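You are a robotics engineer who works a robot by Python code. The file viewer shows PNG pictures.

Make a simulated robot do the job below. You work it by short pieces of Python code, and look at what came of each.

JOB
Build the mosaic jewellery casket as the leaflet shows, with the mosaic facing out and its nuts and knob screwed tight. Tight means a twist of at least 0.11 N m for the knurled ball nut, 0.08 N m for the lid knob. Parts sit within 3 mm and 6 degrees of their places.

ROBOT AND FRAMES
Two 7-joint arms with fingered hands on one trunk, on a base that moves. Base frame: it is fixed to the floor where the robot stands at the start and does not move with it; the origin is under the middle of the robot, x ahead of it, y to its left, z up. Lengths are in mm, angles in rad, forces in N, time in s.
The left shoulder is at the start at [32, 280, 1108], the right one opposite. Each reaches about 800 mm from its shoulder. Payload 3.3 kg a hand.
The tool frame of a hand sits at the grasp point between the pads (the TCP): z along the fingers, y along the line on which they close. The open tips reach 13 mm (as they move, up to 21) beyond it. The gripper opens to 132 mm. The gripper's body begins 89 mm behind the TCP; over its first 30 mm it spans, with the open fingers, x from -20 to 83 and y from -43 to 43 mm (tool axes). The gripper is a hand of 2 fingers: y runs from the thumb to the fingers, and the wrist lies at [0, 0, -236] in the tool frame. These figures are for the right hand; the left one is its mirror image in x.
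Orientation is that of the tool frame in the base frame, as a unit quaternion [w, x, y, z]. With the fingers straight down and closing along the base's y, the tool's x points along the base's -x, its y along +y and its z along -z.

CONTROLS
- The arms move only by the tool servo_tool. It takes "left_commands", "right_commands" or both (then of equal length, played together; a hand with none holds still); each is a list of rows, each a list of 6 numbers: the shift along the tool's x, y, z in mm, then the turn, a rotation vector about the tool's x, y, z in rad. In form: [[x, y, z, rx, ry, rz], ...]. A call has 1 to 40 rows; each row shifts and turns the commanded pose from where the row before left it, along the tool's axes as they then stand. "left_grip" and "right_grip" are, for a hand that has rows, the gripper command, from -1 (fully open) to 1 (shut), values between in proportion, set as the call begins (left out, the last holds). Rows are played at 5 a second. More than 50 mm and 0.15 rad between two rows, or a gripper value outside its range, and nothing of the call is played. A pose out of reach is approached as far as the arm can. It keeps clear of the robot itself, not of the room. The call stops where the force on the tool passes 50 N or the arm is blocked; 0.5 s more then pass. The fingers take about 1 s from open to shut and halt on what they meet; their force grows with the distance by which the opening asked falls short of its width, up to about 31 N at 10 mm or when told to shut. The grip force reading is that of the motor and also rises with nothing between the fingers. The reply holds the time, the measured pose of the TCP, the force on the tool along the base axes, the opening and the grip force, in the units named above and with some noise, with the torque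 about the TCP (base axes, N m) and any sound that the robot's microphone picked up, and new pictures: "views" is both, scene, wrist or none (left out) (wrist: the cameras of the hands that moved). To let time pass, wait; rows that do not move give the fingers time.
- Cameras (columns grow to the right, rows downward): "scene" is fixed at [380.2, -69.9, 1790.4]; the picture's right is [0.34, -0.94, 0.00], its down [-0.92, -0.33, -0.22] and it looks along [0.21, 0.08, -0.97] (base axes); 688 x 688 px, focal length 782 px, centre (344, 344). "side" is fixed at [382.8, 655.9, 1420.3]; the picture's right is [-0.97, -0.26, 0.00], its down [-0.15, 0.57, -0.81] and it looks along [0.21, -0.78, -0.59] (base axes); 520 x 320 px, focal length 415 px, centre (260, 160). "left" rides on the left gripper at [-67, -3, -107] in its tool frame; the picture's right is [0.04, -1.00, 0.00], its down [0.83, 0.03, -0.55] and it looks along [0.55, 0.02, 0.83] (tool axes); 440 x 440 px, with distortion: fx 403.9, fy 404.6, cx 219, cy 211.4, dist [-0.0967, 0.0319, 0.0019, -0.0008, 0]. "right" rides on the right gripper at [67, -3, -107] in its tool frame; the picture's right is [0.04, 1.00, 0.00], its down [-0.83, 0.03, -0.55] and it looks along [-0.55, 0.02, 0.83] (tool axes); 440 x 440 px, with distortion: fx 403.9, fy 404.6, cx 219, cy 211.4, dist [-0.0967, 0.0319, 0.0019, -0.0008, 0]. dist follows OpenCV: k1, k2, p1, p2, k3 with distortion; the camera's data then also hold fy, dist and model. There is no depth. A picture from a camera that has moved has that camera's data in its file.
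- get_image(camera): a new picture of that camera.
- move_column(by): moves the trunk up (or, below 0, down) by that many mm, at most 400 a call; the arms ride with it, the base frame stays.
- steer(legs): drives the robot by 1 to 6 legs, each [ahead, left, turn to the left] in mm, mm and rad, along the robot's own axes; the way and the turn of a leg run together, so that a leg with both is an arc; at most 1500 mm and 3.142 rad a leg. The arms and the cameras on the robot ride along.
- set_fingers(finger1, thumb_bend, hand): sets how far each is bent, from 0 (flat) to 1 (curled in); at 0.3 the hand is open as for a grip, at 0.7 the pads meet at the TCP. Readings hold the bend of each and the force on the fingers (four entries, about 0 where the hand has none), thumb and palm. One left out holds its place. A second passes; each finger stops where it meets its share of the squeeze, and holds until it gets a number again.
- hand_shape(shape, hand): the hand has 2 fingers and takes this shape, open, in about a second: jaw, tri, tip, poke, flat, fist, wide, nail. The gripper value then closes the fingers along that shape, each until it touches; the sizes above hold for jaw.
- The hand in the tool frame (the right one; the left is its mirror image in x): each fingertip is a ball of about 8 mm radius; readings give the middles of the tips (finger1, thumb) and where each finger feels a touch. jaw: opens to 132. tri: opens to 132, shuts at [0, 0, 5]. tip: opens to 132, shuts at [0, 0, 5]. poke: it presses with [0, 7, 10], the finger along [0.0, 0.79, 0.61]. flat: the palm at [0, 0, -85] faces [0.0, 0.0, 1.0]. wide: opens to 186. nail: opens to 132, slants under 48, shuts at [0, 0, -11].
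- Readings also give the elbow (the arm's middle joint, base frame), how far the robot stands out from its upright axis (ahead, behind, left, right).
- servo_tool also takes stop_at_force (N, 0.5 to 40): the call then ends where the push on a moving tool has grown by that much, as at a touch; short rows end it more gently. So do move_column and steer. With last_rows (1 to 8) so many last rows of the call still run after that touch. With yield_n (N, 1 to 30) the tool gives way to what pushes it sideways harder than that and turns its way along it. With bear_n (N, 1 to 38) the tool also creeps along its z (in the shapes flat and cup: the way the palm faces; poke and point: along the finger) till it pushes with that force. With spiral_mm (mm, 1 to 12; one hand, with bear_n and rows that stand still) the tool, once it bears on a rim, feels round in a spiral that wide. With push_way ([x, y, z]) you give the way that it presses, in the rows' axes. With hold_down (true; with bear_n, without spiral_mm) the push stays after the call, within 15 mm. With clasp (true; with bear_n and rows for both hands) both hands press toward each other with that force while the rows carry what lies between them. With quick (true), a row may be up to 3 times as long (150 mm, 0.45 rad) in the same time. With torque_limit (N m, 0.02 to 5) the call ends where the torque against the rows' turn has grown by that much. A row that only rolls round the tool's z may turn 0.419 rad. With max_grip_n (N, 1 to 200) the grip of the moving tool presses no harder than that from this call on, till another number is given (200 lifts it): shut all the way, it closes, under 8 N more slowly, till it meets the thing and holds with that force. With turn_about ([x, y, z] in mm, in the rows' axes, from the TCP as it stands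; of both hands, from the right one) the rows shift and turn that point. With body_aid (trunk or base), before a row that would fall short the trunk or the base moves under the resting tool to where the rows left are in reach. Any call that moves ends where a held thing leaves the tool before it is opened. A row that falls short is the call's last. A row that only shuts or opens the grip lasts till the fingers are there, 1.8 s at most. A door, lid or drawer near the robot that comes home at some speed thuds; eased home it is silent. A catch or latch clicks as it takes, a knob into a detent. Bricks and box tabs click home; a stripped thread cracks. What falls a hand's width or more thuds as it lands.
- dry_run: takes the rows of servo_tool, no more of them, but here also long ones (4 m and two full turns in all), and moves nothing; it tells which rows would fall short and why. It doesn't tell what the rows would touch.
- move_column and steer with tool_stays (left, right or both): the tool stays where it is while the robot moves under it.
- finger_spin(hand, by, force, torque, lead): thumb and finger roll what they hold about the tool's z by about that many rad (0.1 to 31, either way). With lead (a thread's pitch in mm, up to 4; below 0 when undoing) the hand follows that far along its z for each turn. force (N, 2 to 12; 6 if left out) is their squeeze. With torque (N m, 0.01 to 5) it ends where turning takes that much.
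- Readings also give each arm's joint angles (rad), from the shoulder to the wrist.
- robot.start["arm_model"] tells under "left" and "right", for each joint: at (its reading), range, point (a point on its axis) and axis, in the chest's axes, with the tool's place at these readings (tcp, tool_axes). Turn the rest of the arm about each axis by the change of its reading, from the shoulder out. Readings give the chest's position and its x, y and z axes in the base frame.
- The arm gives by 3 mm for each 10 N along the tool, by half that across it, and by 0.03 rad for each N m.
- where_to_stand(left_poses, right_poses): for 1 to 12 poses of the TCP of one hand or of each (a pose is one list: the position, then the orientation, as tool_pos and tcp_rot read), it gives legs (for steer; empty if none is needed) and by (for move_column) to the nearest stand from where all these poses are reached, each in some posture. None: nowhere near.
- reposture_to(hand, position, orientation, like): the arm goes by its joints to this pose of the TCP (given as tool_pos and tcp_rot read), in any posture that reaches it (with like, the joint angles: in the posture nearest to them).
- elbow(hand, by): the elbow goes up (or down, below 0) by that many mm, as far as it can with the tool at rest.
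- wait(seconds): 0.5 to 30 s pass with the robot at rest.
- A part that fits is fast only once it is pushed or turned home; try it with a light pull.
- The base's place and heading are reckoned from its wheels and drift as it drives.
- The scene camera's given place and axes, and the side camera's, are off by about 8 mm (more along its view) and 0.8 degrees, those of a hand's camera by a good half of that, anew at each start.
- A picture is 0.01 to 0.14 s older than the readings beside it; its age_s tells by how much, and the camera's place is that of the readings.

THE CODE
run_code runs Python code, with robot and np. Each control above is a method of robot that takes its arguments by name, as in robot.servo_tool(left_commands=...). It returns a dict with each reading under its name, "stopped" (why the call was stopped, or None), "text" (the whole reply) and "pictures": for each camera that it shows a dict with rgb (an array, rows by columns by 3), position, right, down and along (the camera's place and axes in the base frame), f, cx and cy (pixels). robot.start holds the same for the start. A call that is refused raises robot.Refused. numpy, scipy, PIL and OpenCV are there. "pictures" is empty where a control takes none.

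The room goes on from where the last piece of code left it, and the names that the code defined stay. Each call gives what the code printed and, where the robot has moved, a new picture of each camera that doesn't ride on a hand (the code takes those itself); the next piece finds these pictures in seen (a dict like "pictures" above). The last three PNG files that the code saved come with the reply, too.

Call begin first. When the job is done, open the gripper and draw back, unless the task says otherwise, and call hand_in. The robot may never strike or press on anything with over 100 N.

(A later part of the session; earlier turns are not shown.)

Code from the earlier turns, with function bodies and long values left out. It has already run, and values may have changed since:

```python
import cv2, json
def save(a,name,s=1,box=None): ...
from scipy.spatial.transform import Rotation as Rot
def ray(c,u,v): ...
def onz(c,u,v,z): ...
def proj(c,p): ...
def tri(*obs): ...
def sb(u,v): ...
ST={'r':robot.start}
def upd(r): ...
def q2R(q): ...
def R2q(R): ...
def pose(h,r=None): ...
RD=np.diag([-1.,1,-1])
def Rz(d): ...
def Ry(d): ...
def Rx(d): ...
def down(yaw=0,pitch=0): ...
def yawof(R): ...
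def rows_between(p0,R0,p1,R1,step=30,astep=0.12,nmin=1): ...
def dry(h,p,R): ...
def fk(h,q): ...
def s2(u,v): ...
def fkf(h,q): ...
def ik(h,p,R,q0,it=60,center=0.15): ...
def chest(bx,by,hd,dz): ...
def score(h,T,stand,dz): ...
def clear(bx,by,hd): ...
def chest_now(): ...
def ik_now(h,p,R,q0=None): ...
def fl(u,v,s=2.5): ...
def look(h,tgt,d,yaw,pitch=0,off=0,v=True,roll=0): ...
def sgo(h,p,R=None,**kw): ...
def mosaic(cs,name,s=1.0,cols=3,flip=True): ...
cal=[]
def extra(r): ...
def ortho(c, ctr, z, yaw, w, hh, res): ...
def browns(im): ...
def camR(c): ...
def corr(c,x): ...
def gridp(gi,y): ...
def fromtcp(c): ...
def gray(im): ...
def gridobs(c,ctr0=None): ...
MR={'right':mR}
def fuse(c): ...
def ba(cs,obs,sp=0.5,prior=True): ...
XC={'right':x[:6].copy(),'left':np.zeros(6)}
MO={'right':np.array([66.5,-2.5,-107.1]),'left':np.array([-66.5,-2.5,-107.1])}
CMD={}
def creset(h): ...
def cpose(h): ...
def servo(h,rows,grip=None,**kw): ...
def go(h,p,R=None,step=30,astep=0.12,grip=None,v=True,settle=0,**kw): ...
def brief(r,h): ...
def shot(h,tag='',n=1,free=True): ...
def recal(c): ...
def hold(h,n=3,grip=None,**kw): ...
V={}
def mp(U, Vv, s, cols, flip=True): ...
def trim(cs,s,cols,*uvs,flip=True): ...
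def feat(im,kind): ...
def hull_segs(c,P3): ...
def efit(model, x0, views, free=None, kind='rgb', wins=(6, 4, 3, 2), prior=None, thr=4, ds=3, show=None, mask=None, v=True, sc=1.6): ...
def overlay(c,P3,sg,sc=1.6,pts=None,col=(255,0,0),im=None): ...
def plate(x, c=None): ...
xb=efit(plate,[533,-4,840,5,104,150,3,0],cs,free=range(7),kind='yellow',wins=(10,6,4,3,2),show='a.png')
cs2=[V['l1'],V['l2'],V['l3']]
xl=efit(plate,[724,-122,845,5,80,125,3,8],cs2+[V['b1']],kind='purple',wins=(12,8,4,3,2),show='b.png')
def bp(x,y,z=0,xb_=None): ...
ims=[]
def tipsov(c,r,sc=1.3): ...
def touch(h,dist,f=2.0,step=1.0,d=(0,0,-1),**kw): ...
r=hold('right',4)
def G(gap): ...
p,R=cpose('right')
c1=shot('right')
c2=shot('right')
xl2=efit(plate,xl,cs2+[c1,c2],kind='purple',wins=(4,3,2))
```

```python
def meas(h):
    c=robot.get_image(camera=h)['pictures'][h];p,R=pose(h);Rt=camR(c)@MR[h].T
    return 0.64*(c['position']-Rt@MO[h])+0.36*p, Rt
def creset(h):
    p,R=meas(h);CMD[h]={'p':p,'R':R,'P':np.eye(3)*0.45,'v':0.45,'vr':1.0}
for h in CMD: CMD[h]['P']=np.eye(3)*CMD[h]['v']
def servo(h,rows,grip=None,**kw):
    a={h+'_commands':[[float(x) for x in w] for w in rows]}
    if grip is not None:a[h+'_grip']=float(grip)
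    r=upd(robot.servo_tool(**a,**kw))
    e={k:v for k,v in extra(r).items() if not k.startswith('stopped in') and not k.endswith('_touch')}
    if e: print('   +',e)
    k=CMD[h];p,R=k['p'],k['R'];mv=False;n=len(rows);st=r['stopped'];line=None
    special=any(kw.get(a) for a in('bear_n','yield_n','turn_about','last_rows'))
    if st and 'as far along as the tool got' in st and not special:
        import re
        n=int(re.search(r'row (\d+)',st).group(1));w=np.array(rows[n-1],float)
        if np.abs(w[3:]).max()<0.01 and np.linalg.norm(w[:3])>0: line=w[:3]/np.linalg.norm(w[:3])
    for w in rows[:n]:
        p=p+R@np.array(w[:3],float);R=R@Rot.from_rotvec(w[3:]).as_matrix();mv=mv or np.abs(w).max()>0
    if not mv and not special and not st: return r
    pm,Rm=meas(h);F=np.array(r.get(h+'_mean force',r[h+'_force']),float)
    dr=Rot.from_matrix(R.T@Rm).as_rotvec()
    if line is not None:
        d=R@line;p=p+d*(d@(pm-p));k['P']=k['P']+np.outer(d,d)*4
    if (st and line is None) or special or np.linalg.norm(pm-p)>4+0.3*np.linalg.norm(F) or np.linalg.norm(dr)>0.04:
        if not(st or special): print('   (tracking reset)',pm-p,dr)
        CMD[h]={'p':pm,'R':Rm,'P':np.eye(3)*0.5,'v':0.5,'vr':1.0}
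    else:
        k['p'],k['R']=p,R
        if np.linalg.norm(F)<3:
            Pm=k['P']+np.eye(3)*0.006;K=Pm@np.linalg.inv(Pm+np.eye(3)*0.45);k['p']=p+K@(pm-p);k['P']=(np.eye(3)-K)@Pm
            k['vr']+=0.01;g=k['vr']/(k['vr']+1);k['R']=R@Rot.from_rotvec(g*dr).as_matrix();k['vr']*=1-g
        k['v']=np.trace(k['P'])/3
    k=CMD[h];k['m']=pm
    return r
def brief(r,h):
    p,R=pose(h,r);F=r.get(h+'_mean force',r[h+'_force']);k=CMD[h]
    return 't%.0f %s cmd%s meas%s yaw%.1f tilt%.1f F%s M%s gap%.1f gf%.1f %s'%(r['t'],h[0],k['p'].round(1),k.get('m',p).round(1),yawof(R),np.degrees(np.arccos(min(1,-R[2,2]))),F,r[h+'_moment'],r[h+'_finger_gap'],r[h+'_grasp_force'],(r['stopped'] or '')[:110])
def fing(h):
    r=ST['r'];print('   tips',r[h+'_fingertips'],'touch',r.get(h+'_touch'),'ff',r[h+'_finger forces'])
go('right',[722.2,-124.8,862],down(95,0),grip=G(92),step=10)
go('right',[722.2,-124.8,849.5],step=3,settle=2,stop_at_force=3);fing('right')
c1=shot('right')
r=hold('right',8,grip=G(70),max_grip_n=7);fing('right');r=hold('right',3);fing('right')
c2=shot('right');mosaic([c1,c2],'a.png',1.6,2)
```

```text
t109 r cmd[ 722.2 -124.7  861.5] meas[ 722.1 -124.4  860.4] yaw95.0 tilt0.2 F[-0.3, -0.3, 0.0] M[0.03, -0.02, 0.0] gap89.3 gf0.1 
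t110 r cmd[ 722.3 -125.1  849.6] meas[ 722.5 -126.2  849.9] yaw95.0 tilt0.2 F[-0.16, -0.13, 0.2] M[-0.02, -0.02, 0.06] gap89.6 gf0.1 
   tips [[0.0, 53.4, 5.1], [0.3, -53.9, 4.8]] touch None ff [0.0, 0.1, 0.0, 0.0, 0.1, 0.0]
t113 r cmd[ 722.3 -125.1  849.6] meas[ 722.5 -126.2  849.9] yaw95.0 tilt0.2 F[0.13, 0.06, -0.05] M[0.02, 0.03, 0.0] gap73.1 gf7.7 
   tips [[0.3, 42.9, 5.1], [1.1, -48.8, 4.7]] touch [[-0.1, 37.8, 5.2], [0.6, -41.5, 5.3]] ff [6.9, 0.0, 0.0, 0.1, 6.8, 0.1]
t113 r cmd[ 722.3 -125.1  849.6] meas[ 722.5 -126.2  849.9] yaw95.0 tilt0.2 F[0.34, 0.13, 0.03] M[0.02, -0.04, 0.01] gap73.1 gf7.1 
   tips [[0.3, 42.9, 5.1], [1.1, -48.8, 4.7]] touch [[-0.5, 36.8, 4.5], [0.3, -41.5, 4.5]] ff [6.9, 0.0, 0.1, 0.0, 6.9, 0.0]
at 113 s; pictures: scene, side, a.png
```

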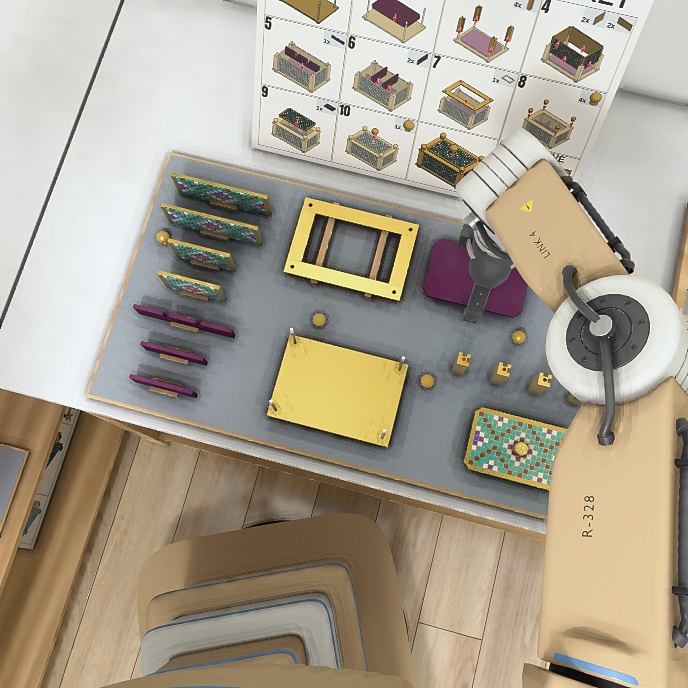

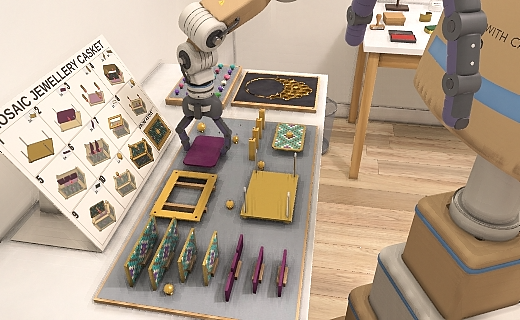

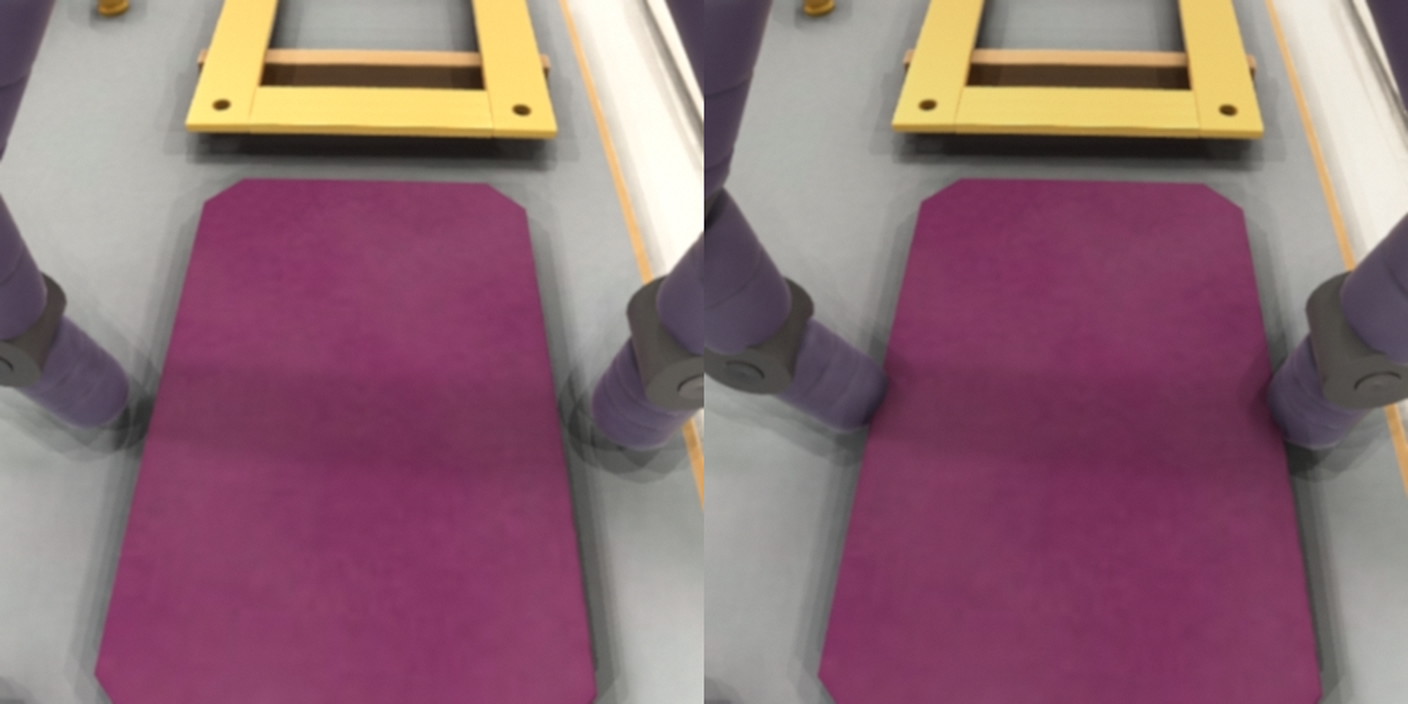

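```python
p,R=cpose('right');go('right',p+[0,0,12],step=3,v=False);go('right',p+[0,0,100],step=15,settle=2);fing('right')
c1=shot('right')
def toolcam(c):
    d=dict(c);Rt=c['Rt'];d['position']=Rt.T@(c['position']-c['tcp'])
    for a in('right','down','along'):d[a]=Rt.T@c[a]
    return d
def pR(x): return x[:3],Rot.from_rotvec(np.radians(x[3:6])).as_matrix()
# upright frame riding with the tool: the world axes when the tool is down(0)
def upcam(c):
    d=toolcam(c)
    for a in('position','right','down','along'):d[a]=RD@d[a]
    return d
LP=plate([0,0,0,0,78.5,125.1,1.5,9.1][:3]+[0,78.5,125.1,1.5,9.1]) if False else plate(np.array([0,0,0,0,78.5,125.1,1.5,9.1]))[0]
def liner_h(x,c=None):
    return LP@(Rx(x[3])@Ry(x[4])@Rz(x[5]-90)).T+x[:3],'hull'
xh=efit(liner_h,[0,-2,-4.5,0,0,0],[upcam(c1)],kind='purple',wins=(10,6,3,2),prior=[5,5,2,3,10,5])
go('right',bp(0,0,105),down(95,0),step=15,settle=2);c2=shot('right')
xh=efit(liner_h,xh,[upcam(c2)],kind='purple',wins=(6,3,2),prior=[5,5,2,3,10,5],show='a.png');fing('right')
```

```text
t116 r cmd[ 722.3 -125.2  950.1] meas[ 722.3 -125.6  952.2] yaw94.9 tilt0.1 F[-0.32, -0.06, 0.16] M[0.02, 0.01, 0.02] gap73.1 gf7.2 
   tips [[0.3, 42.9, 5.1], [1.1, -48.8, 4.7]] touch [[-0.3, 36.9, 4.9], [-0.1, -42.4, 5.5]] ff [6.9, 0.0, 0.0, 0.0, 7.0, 0.1]
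fit [ 1.562 -1.749 -4.995 -0.202  0.371 -0.032] n [259] med res 0.12
t120 r cmd[532.5  -9.  948.5] meas[533.9  -9.2 948.7] yaw95.0 tilt0.2 F[0.13, -0.06, -0.06] M[-0.01, 0.04, -0.02] gap73.1 gf6.8 
fit [ 1.579 -1.825 -5.107 -0.118  0.582 -0.062] n [256] med res 0.13
   tips [[0.3, 42.9, 5.1], [1.1, -48.8, 4.7]] touch [[-0.5, 37.1, 5.4], [0.0, -42.2, 5.1]] ff [6.7, 0.0, 0.1, 0.0, 6.8, 0.0]
at 120 s; pictures: scene, side, a.png
```

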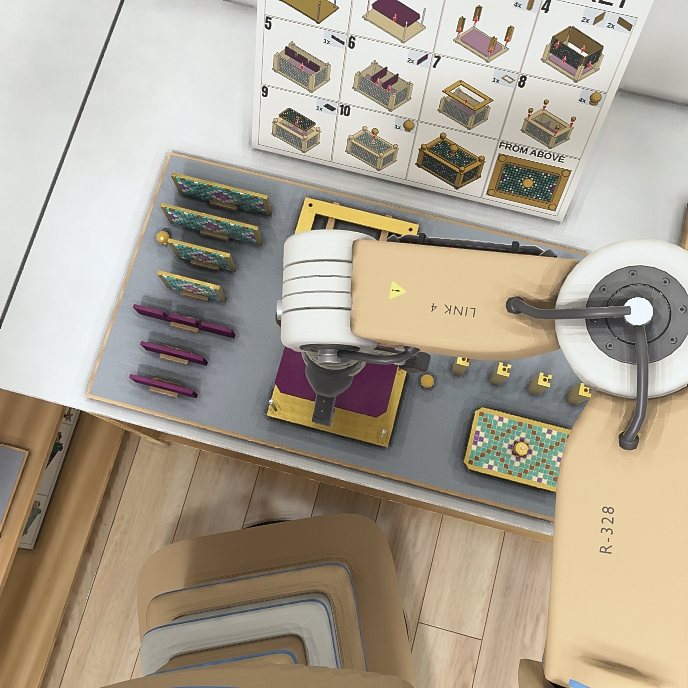

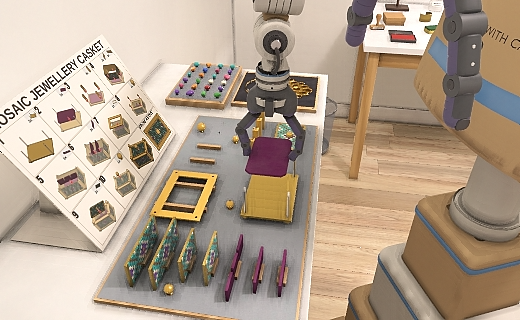

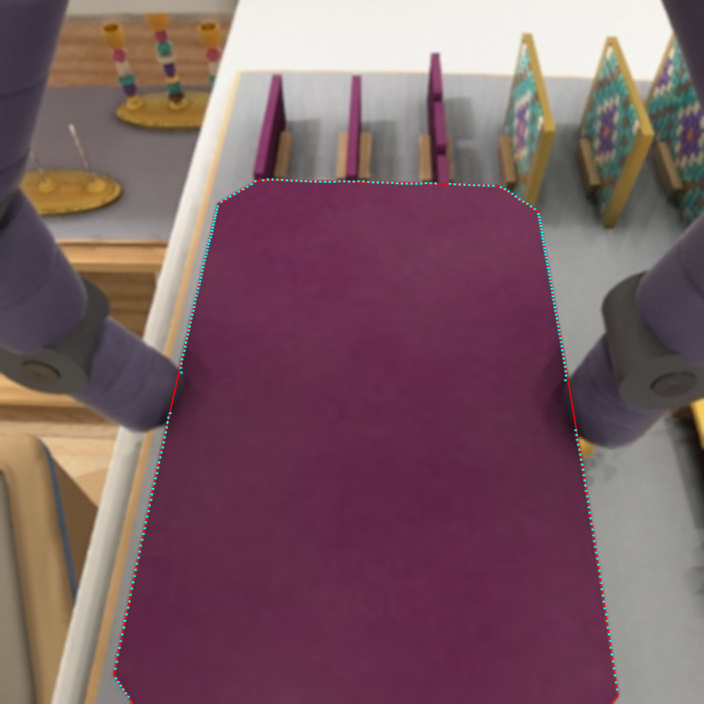

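```python
off=Rz(95)@np.array([1.57,-1.8,0]);tg=bp(0,0,0)-off
go('right',[tg[0],tg[1],925],down(95,0),step=10,v=False)
go('right',[tg[0],tg[1],861],step=5,settle=2,stop_at_force=3)
c=shot('right',n=2)
def notfinger(c,u,p):
    f=c['rgb'][int(round(u[1]))-3:int(round(u[1]))+4,int(round(u[0]))-3:int(round(u[0]))+4].reshape(-1,3).astype(int)
    return not np.any((f[:,2]>f[:,0]-3)&(f[:,2]>f[:,1]+8))
xh=efit(liner_h,xh,[upcam(c)],kind='purple',wins=(3,2),prior=[5,5,2,3,10,5])
print('liner world',c['tcp']+c['Rt']@RD@xh[:3],yawof(c['Rt'])-90+xh[5])
xb2=efit(plate,xb,[c],free=[0,1,3],kind='yellow',wins=(6,3,2),show='a.png',mask=notfinger,sc=2)
```

```text
t124 r cmd[530.7 -10.7 861.2] meas[531.7 -10.9 862.6] yaw95.0 tilt0.2 F[-0.05, 0.67, -0.44] M[0.0, 0.02, -0.05] gap73.1 gf7.3 
fit [ 1.368 -1.83  -4.85  -0.043  0.789 -0.055] n [258] med res 0.13
liner world [533.086  -9.299 857.299] 4.950186101413405
fit [531.633  -9.031 843.4     5.117 104.001 150.152   0.09    0.   ] n [206] med res 0.88
at 124 s; pictures: scene, side, a.png
```

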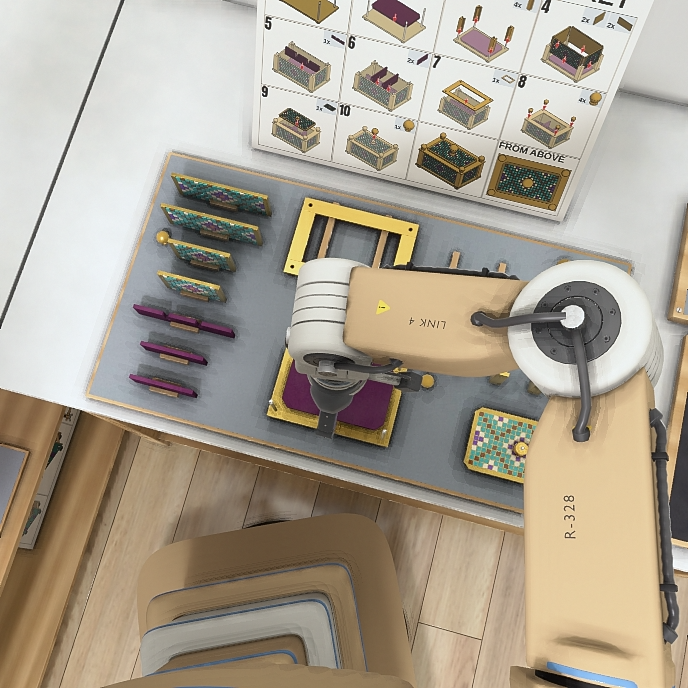

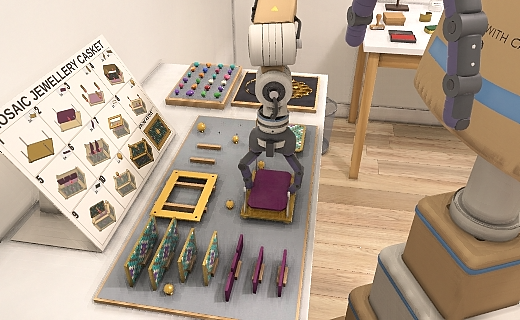

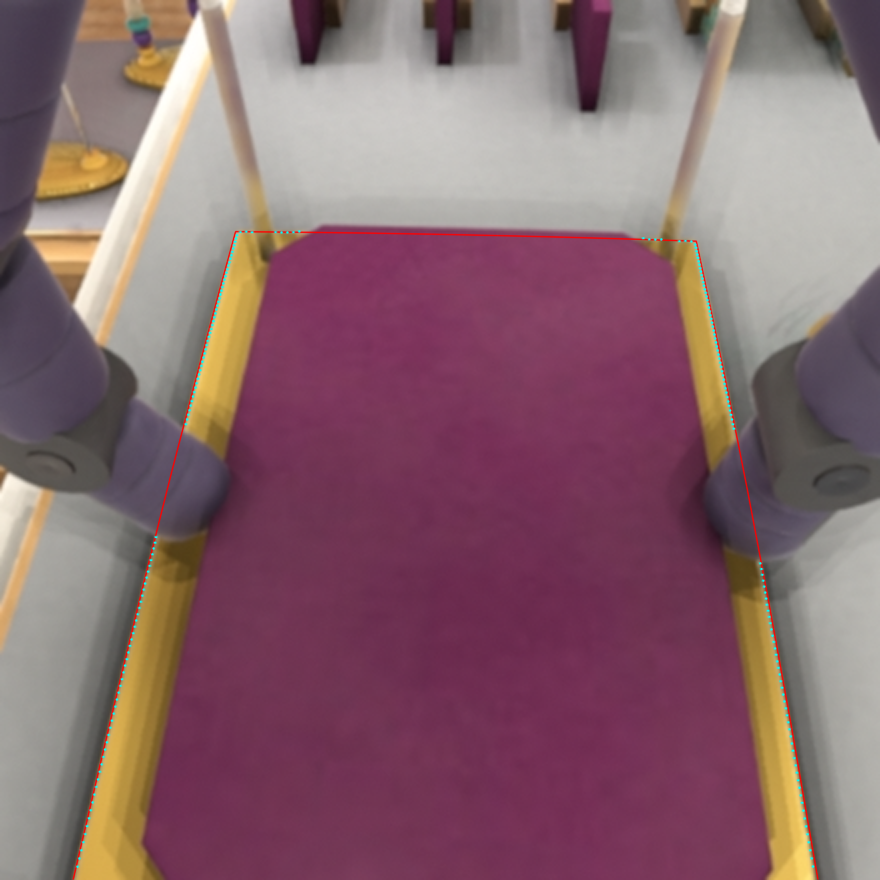

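```python
def chk():
    global xh
    c=shot('right',n=2)
    xh=efit(liner_h,xh,[upcam(c)],kind='purple',wins=(3,2),prior=[5,5,2,3,10,5],v=False)
    w=c['tcp']+c['Rt']@RD@xh[:3]
    x2=efit(plate,xb,[c],free=[0,1,2,3],kind='yellow',wins=(6,3,2),mask=notfinger,prior=[3,3,0.3,1],v=False)
    print('liner',w,'plate',x2[:4],'diff',w-x2[:3],yawof(c['Rt'])-90+xh[5]-x2[3],xh);return w-x2[:3]
p,R=cpose('right');go('right',[p[0]-0.7,p[1]+0.1,857.3],step=1,settle=2,stop_at_force=3);fing('right');d=chk()
for i in range(4):
    if np.abs(d[:2]).max()<0.45:break
    p,R=cpose('right');go('right',p-np.r_[d[:2]*0.6,0],settle=2);d=chk()
```

```text
t126 r cmd[530.1 -10.7 857.4] meas[530.6 -11.4 857.8] yaw95.0 tilt0.2 F[-0.31, -0.09, 0.12] M[0.03, 0.03, -0.01] gap73.1 gf6.6 
   tips [[0.3, 42.9, 5.1], [1.1, -48.8, 4.7]] touch [[0.7, 36.8, 5.2], [0.1, -41.7, 5.6]] ff [6.9, 0.0, 0.0, 0.0, 6.8, 0.0]
liner [532.099  -9.641 852.815] plate [531.328 -10.338 841.566   4.951] diff [ 0.771  0.697 11.248] -0.09781184640868545 [ 1.389 -1.824 -4.833 -0.076  0.819 -0.063]
t126 r cmd[529.6 -11.2 857.4] meas[529.6 -12.1 857.4] yaw95.0 tilt0.2 F[0.04, -0.21, -0.48] M[-0.01, -0.01, -0.03] gap73.1 gf7.1 
liner [531.305 -10.212 852.567] plate [531.067  -8.042 841.836   5.025] diff [ 0.237 -2.17  10.73 ] -0.10578135204032701 [ 1.412 -1.825 -4.829 -0.071  0.815 -0.07 ]
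t127 r cmd[529.6 -10.1 857.5] meas[530.2 -11.2 858.2] yaw95.0 tilt0.2 F[-0.07, 0.06, 0.1] M[0.02, -0.03, 0.0] gap73.1 gf7.8 
liner [531.666  -9.265 853.106] plate [531.581  -9.98  841.918   4.963] diff [ 0.086  0.714 11.189] -0.11556131895968758 [ 1.363 -1.832 -4.834 -0.057  0.827 -0.065]
t128 r cmd[529.6 -10.4 857.6] meas[530.3  -9.7 858.1] yaw95.0 tilt0.2 F[0.49, -0.02, 0.02] M[-0.03, -0.01, 0.02] gap73.1 gf7.2 
liner [531.752  -8.446 853.081] plate [531.543  -9.51  841.983   5.081] diff [ 0.209  1.064 11.098] -0.10314728208274815 [ 1.34  -1.832 -4.842 -0.048  0.834 -0.063]
t129 r cmd[529.5 -11.  857.6] meas[530.  -10.2 858.2] yaw95.0 tilt0.2 F[0.19, -0.22, 0.05] M[0.03, 0.0, 0.0] gap73.1 gf7.0 
liner [531.553  -8.957 853.146] plate [531.708  -9.743 841.932   5.082] diff [-0.154  0.786 11.214] -0.12646474111518913 [ 1.341 -1.827 -4.845 -0.072  0.836 -0.069]
at 129 s; pictures: scene, side
```

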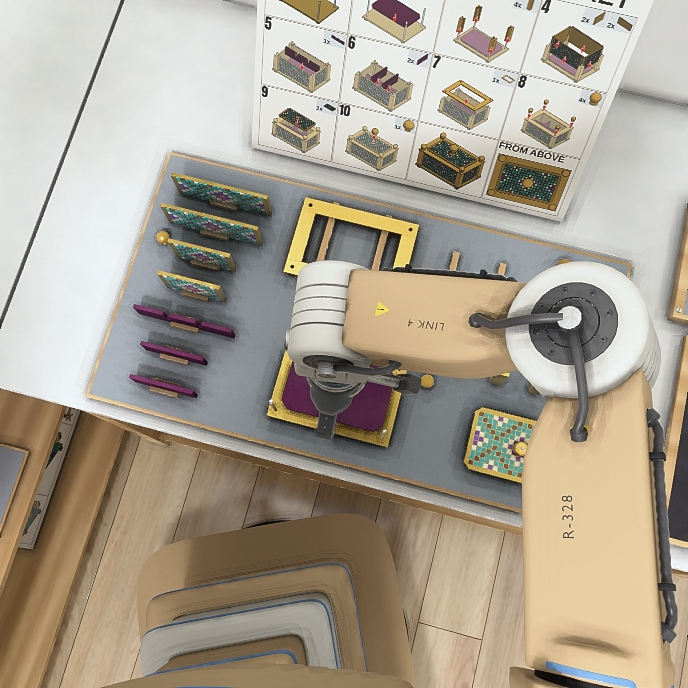

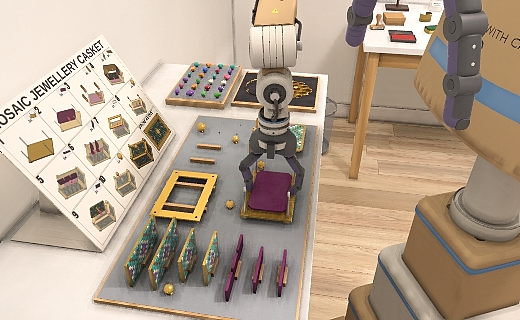

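```python
r=hold('right',5,grip=G(86));fing('right')
p,R=cpose('right');go('right',p+[0,0,20],step=5,v=False);go('right',p+[0,0,100],grip=G(110),v=False)
def views(h,tgt,specs,n=1,zmin=930):
    out=[]
    for d,yaw,pit in specs:
        p,R=look(h,tgt,d,yaw,pit)
        if p[2]<zmin: print('too low',p);continue
        r=sgo(h,p,R,settle=2,v=False)
        if r: out.append(shot(h,n=n))
    return out
cs=views('right',bp(0,0,0),[(115,95,-15),(115,185,-15),(125,5,-15)],n=2)
xb3=efit(plate,xb,cs,free=[0,1,2,3,4,5],kind='yellow',wins=(4,3,2))
xl4=efit(plate,np.r_[xb[:2],846.5,5,78.5,125.1,1.5,9.1],cs,free=[0,1,2,3,4,5,6],kind='purple',wins=(6,3,2),show='a.png')
```

```text
t131 r cmd[529.5 -11.  857.6] meas[530.  -10.2 858.2] yaw95.0 tilt0.2 F[-0.13, -0.12, -0.11] M[-0.01, 0.0, -0.03] gap87.6 gf0.3 
   tips [[0.0, 51.2, 7.2], [-0.2, -52.5, 5.0]] touch None ff [0.1, 0.1, 0.0, 0.0, 0.1, 0.0]
fit [531.862  -7.866 841.99    5.032 104.351 150.525   0.09    0.   ] n [249, 248, 194] med res 0.39
fit [531.956  -9.083 847.946   5.042  78.342 124.737   3.506   9.1  ] n [191, 191, 160] med res 0.38
at 144 s; pictures: scene, side, a.png
```

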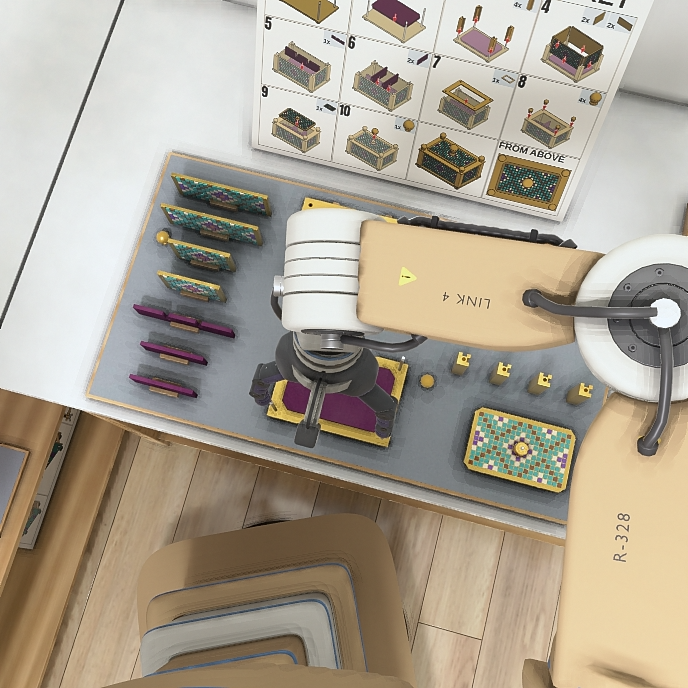

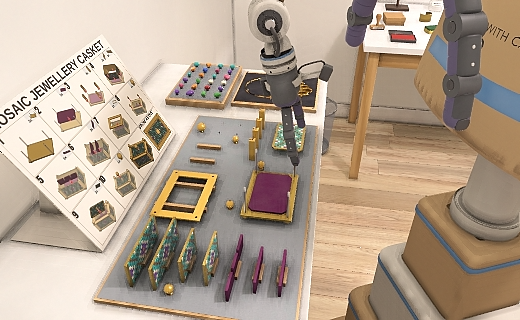

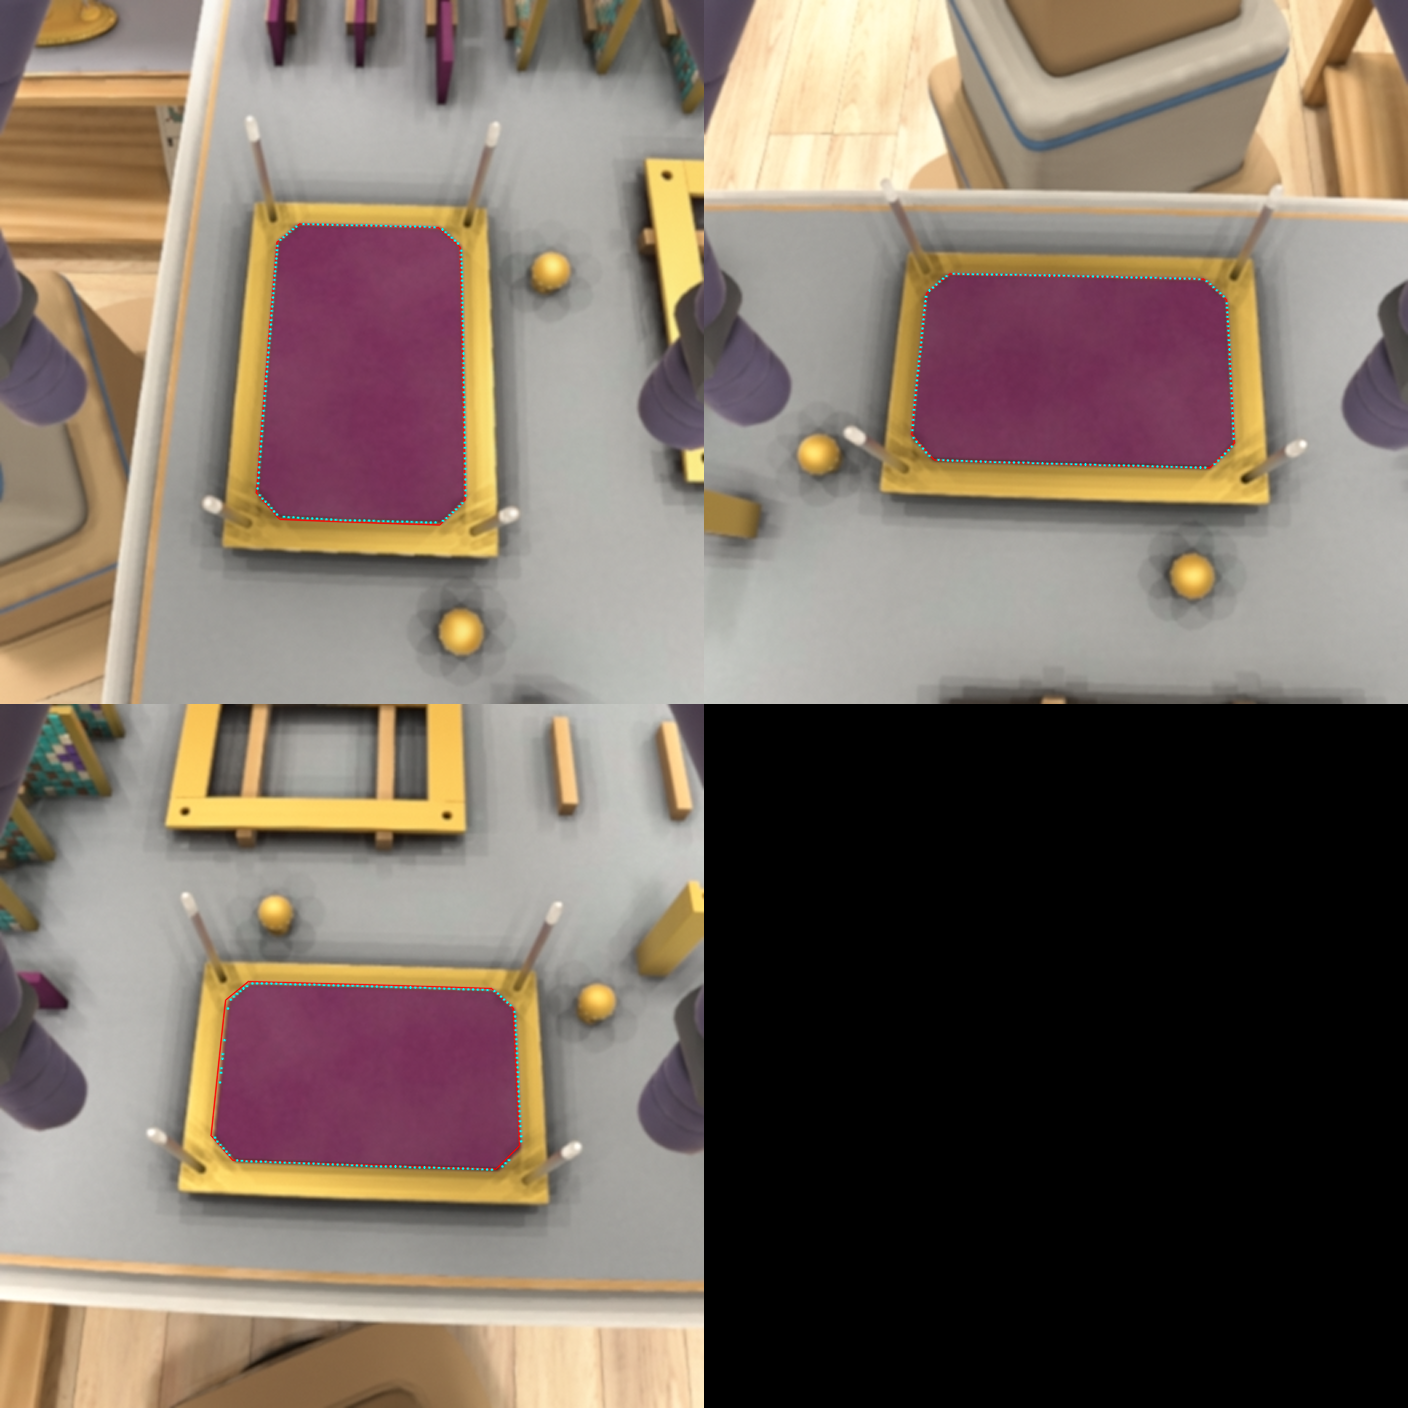

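```python
for c in cs:
    a=efit(plate,np.r_[xb[:2],843.4,5,104,150,2,0],[c],free=[0,1,3,4,5],kind='yellow',wins=(5,3,2),v=False)
    b=efit(plate,np.r_[xb[:2],847.4,5,78.3,124.5,3.5,9.1],[c],free=[0,1,3,4,5],kind='purple',wins=(5,3,2),v=False)
    print(round(yawof(c['Rt'])),a[[0,1,3,4,5]],b[[0,1,3,4,5]],'rel',Rz(-5)@(b[:3]-a[:3]))
cal2=[]
for c in cal:
    d=fuse(c);d['raw']={a:d[a] for a in('position','right','down','along')};cal2.append(corr(d,XC['right']))
PY=[(606,-139),(610,-187),(615,-236),(619,-284)]
ims=[]
for k in [0,3,6,7]:
    im,back=ortho(cal2[k],(613,-210),889,5,200,40,0.14);ims.append(im)
save(np.vstack(ims),'a.png')
```

```text
95 [532.232  -7.828   5.06  103.559 149.184] [532.246  -8.439   5.011  78.664 124.502] rel [-0.04 -0.61  4.  ]
-175 [532.18   -7.955   4.994 103.603 149.717] [531.715  -9.146   5.045  78.587 125.152] rel [-0.567 -1.146  4.   ]
5 [531.203  -9.082   5.026 103.179 149.088] [531.764 -10.088   4.997  78.076 124.433] rel [ 0.47  -1.052  4.   ]
at 144 s; pictures: a.png
```

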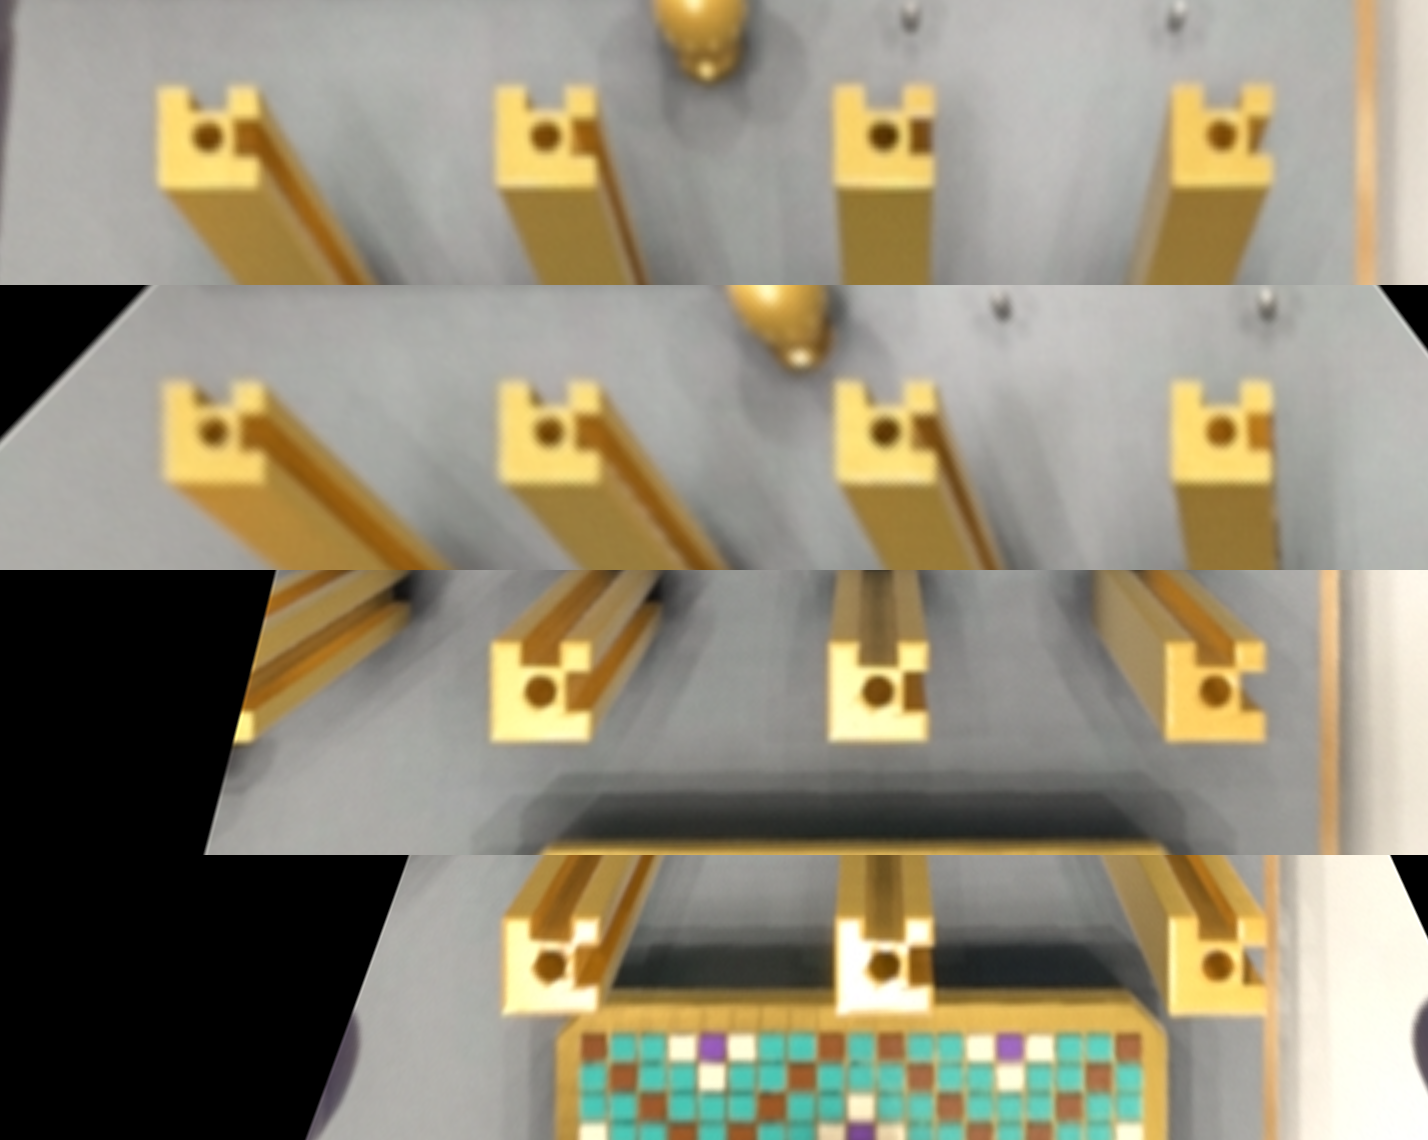

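```python
xb[:2]=[532.0,-8.5];xb[4:7]=[103.5,149.4,2]
def linrel(c,show=None):
    a=efit(plate,np.r_[xb[:2],843.4,5,103.5,149.4,2,0],[c],free=[0,1,2,3],kind='yellow',wins=(5,3,2),v=False,mask=notfinger,prior=[3,3,0.3,1],show=show)
    b=efit(plate,np.r_[xb[:2],a[2]+4,5,78.3,124.5,3.5,9.1],[c],free=[0,1,3],kind='purple',wins=(6,3,2),v=False,mask=notfinger)
    d=Rz(-5)@(b[:3]-a[:3]);print('plate',a[:4],'rel',d,b[3]-a[3]);return d
go('right',bp(0,-10,100),down(5,0),grip=G(26),v=False)
go('right',bp(0,-10,24),step=8,settle=2)
r=touch('right',10,2.0,0.5);fing('right')
c=shot('right',n=2);linrel(c,'a.png')
```

```text
t148 r cmd[532.7 -18.6 867.4] meas[531.6 -19.9 867.5] yaw5.2 tilt0.2 F[0.21, 0.19, -0.07] M[-0.01, 0.0, 0.0] gap26.7 gf0.1 
t151 r cmd[532.6 -18.7 862.8] meas[531.4 -19.4 862.8] yaw5.2 tilt0.2 F[-0.3, 0.4, 0.1] M[-0.04, 0.01, 0.01] gap26.6 gf0.0 stopped in row 12 (right hand): the force on the tool changed by as much as was asked; the commanded pose now 
   tips [[-0.1, 20.7, 5.1], [0.9, -21.9, 4.1]] touch [None, [-1.4, -24.0, 13.5]] ff [0.0, 0.1, 0.0, 0.1, 0.8, 0.0]
plate [531.458  -8.554 843.207   5.011] rel [ 0.174 -1.551  4.   ] -0.048724033357766316
at 151 s; pictures: scene, side, a.png
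```

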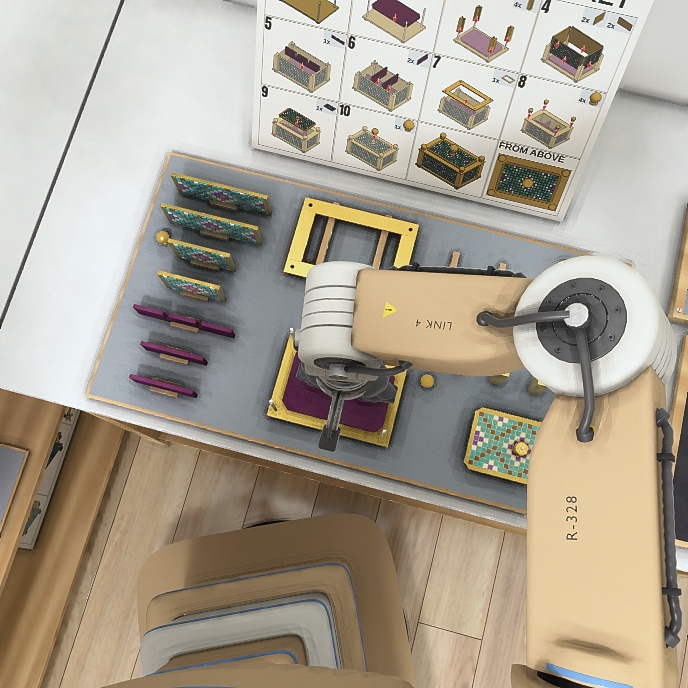

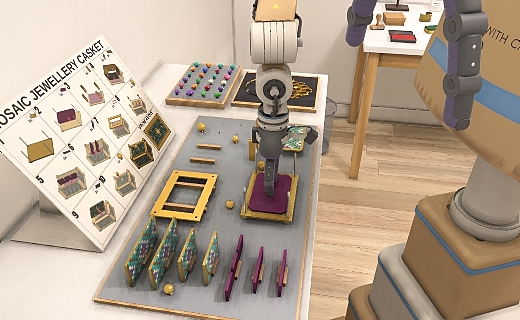

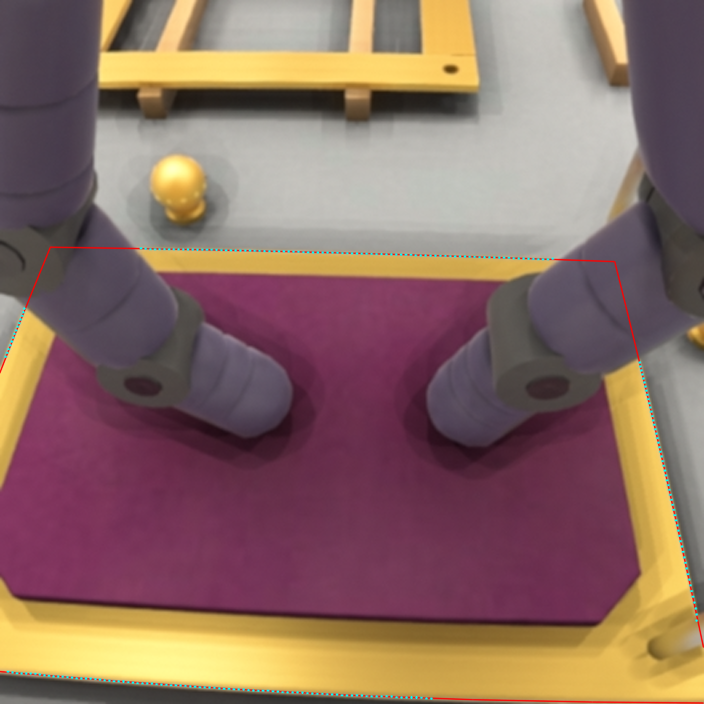

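```python
def rel(h,d,n=1,settle=2,v=True,**kw):
    p,R=cpose(h);w=list(R.T@np.array(d,float)/n)+[0,0,0]
    r=servo(h,[w]*n+[[0]*6]*settle,**kw)
    if v or r['stopped']:print(brief(r,h))
    return r
r=rel('right',[0,0,-1.5],2);fing('right');d=linrel(shot('right',n=2,free=False))
for i in range(4):
    if abs(d[1])<0.45:break
    r=rel('right',Rz(5)@[0,-d[1]*0.8,0],2);fing('right');d=linrel(shot('right',n=2,free=False))
```

```text
t151 r cmd[532.6 -18.7 861.3] meas[531.5 -19.4 862.6] yaw5.2 tilt0.3 F[-0.99, -0.27, 3.82] M[-0.08, 0.0, 0.0] gap27.0 gf0.0 
   tips [[-0.1, 20.7, 5.1], [0.9, -21.9, 4.1]] touch [[-1.3, 19.7, 13.6], [-0.9, -24.3, 13.9]] ff [0.9, 0.0, 0.1, 0.0, 2.8, 0.0]
plate [531.163  -8.781 843.159   5.021] rel [ 0.232 -1.499  4.   ] -0.06058479660385263
t152 r cmd[532.5 -17.5 861.3] meas[532.5 -18.7 863.5] yaw5.3 tilt0.1 F[-0.19, 0.7, 3.97] M[0.06, 0.04, -0.02] gap25.2 gf0.0 
   tips [[-0.1, 20.7, 5.1], [0.9, -21.9, 4.1]] touch [[-1.2, 20.9, 15.3], [-0.2, -23.8, 14.5]] ff [3.4, 0.0, 0.0, 0.0, 1.0, 0.0]
plate [532.113  -8.621 843.733   5.06 ] rel [ 0.255 -1.499  4.   ] -0.10358940370695002
t153 r cmd[532.4 -16.3 861.3] meas[532.8 -16.3 863.5] yaw5.2 tilt0.2 F[-0.91, -0.78, 3.3] M[-0.05, 0.0, 0.0] gap26.7 gf0.0 
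   tips [[0.2, 19.3, 4.6], [0.9, -21.9, 4.1]] touch [[-0.9, 19.8, 14.4], [-1.4, -24.3, 14.0]] ff [1.5, 0.0, 0.0, 0.0, 2.1, 0.0]
plate [532.43   -7.46  844.224   5.035] rel [ 0.241 -1.425  4.   ] -0.055667452294065
t154 r cmd[532.3 -15.3 862.1] meas[532.7 -16.6 863.1] yaw5.2 tilt0.1 F[0.38, -0.75, 2.75] M[0.04, -0.03, -0.01] gap26.5 gf0.0 
   tips [[0.4, 20.7, 4.8], [0.9, -21.9, 4.1]] touch [[-1.5, 19.3, 13.8], None] ff [2.1, 0.0, 0.0, 0.0, 0.0, 0.1]
plate [533.195  -8.659 843.501   5.121] rel [ 0.201 -1.387  4.   ] -0.05896111245772229
t156 r cmd[532.3 -14.2 862.2] meas[532.6 -14.2 862.3] yaw5.3 tilt0.2 F[-0.2, -0.46, 2.08] M[0.07, -0.01, 0.01] gap26.4 gf0.1 
   tips [[-0.3, 22.4, 6.0], [0.9, -21.9, 4.1]] touch [[-1.4, 21.0, 14.4], None] ff [1.6, 0.0, 0.0, 0.0, 0.1, 0.0]
plate [532.722  -7.459 842.523   5.033] rel [ 0.261 -1.351  4.   ] -0.06430231189011248
at 156 s; pictures: scene, side
```

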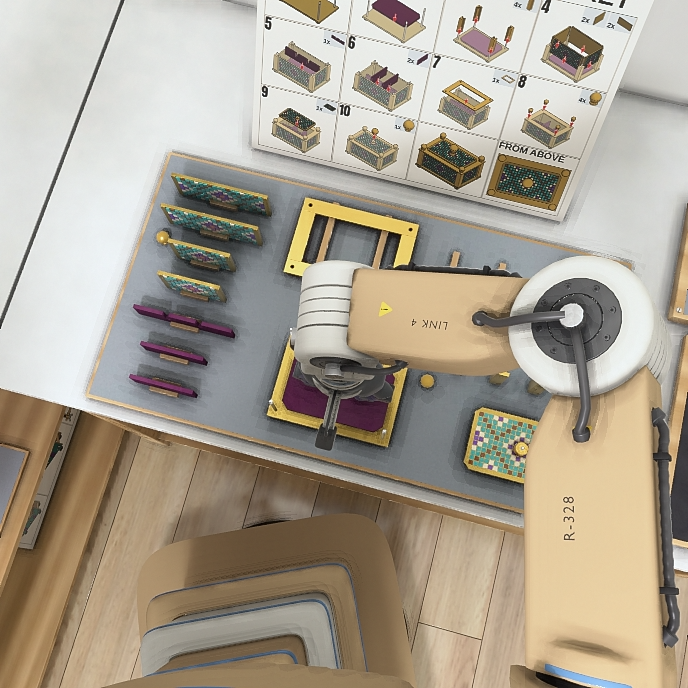

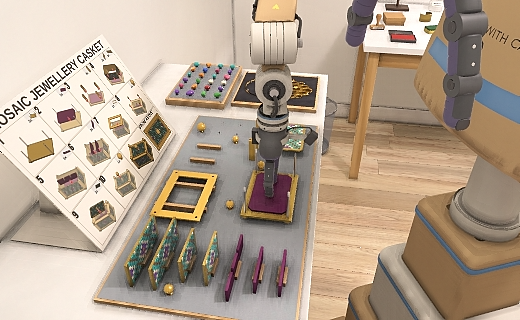

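```python
r=rel('right',[0,0,20],4,v=False)
go('right',bp(0,-1.5,40),down(5,0),grip=-1,settle=3)
c=shot('right',n=2);d=linrel(c)
go('right',bp(0,-1.5,15.3),step=3,settle=2,stop_at_force=2);fing('right')
c2=shot('right',n=2);d=linrel(c2,'a.png')
```

```text
t158 r cmd[532.1 -10.  883.1] meas[531.7  -9.8 881.9] yaw5.0 tilt0.2 F[-0.13, 0.0, -0.35] M[-0.06, 0.01, -0.02] gap131.3 gf0.0 
plate [532.123  -7.968 843.039   5.077] rel [ 0.441 -1.017  4.   ] 0.0010056141927954343
t160 r cmd[532.  -10.1 858.6] meas[530.6 -10.8 858.4] yaw5.0 tilt0.2 F[0.04, 0.49, -0.12] M[0.02, 0.02, -0.01] gap131.2 gf0.1 
   tips [[0.3, 73.6, 4.5], [-0.3, -74.9, 4.2]] touch None ff [0.0, 0.1, 0.0, 0.1, 0.1, 0.0]
plate [532.315  -8.089 843.009   5.071] rel [ 0.272 -1.553  4.   ] -0.08761969752557697
at 161 s; pictures: scene, side, a.png
```

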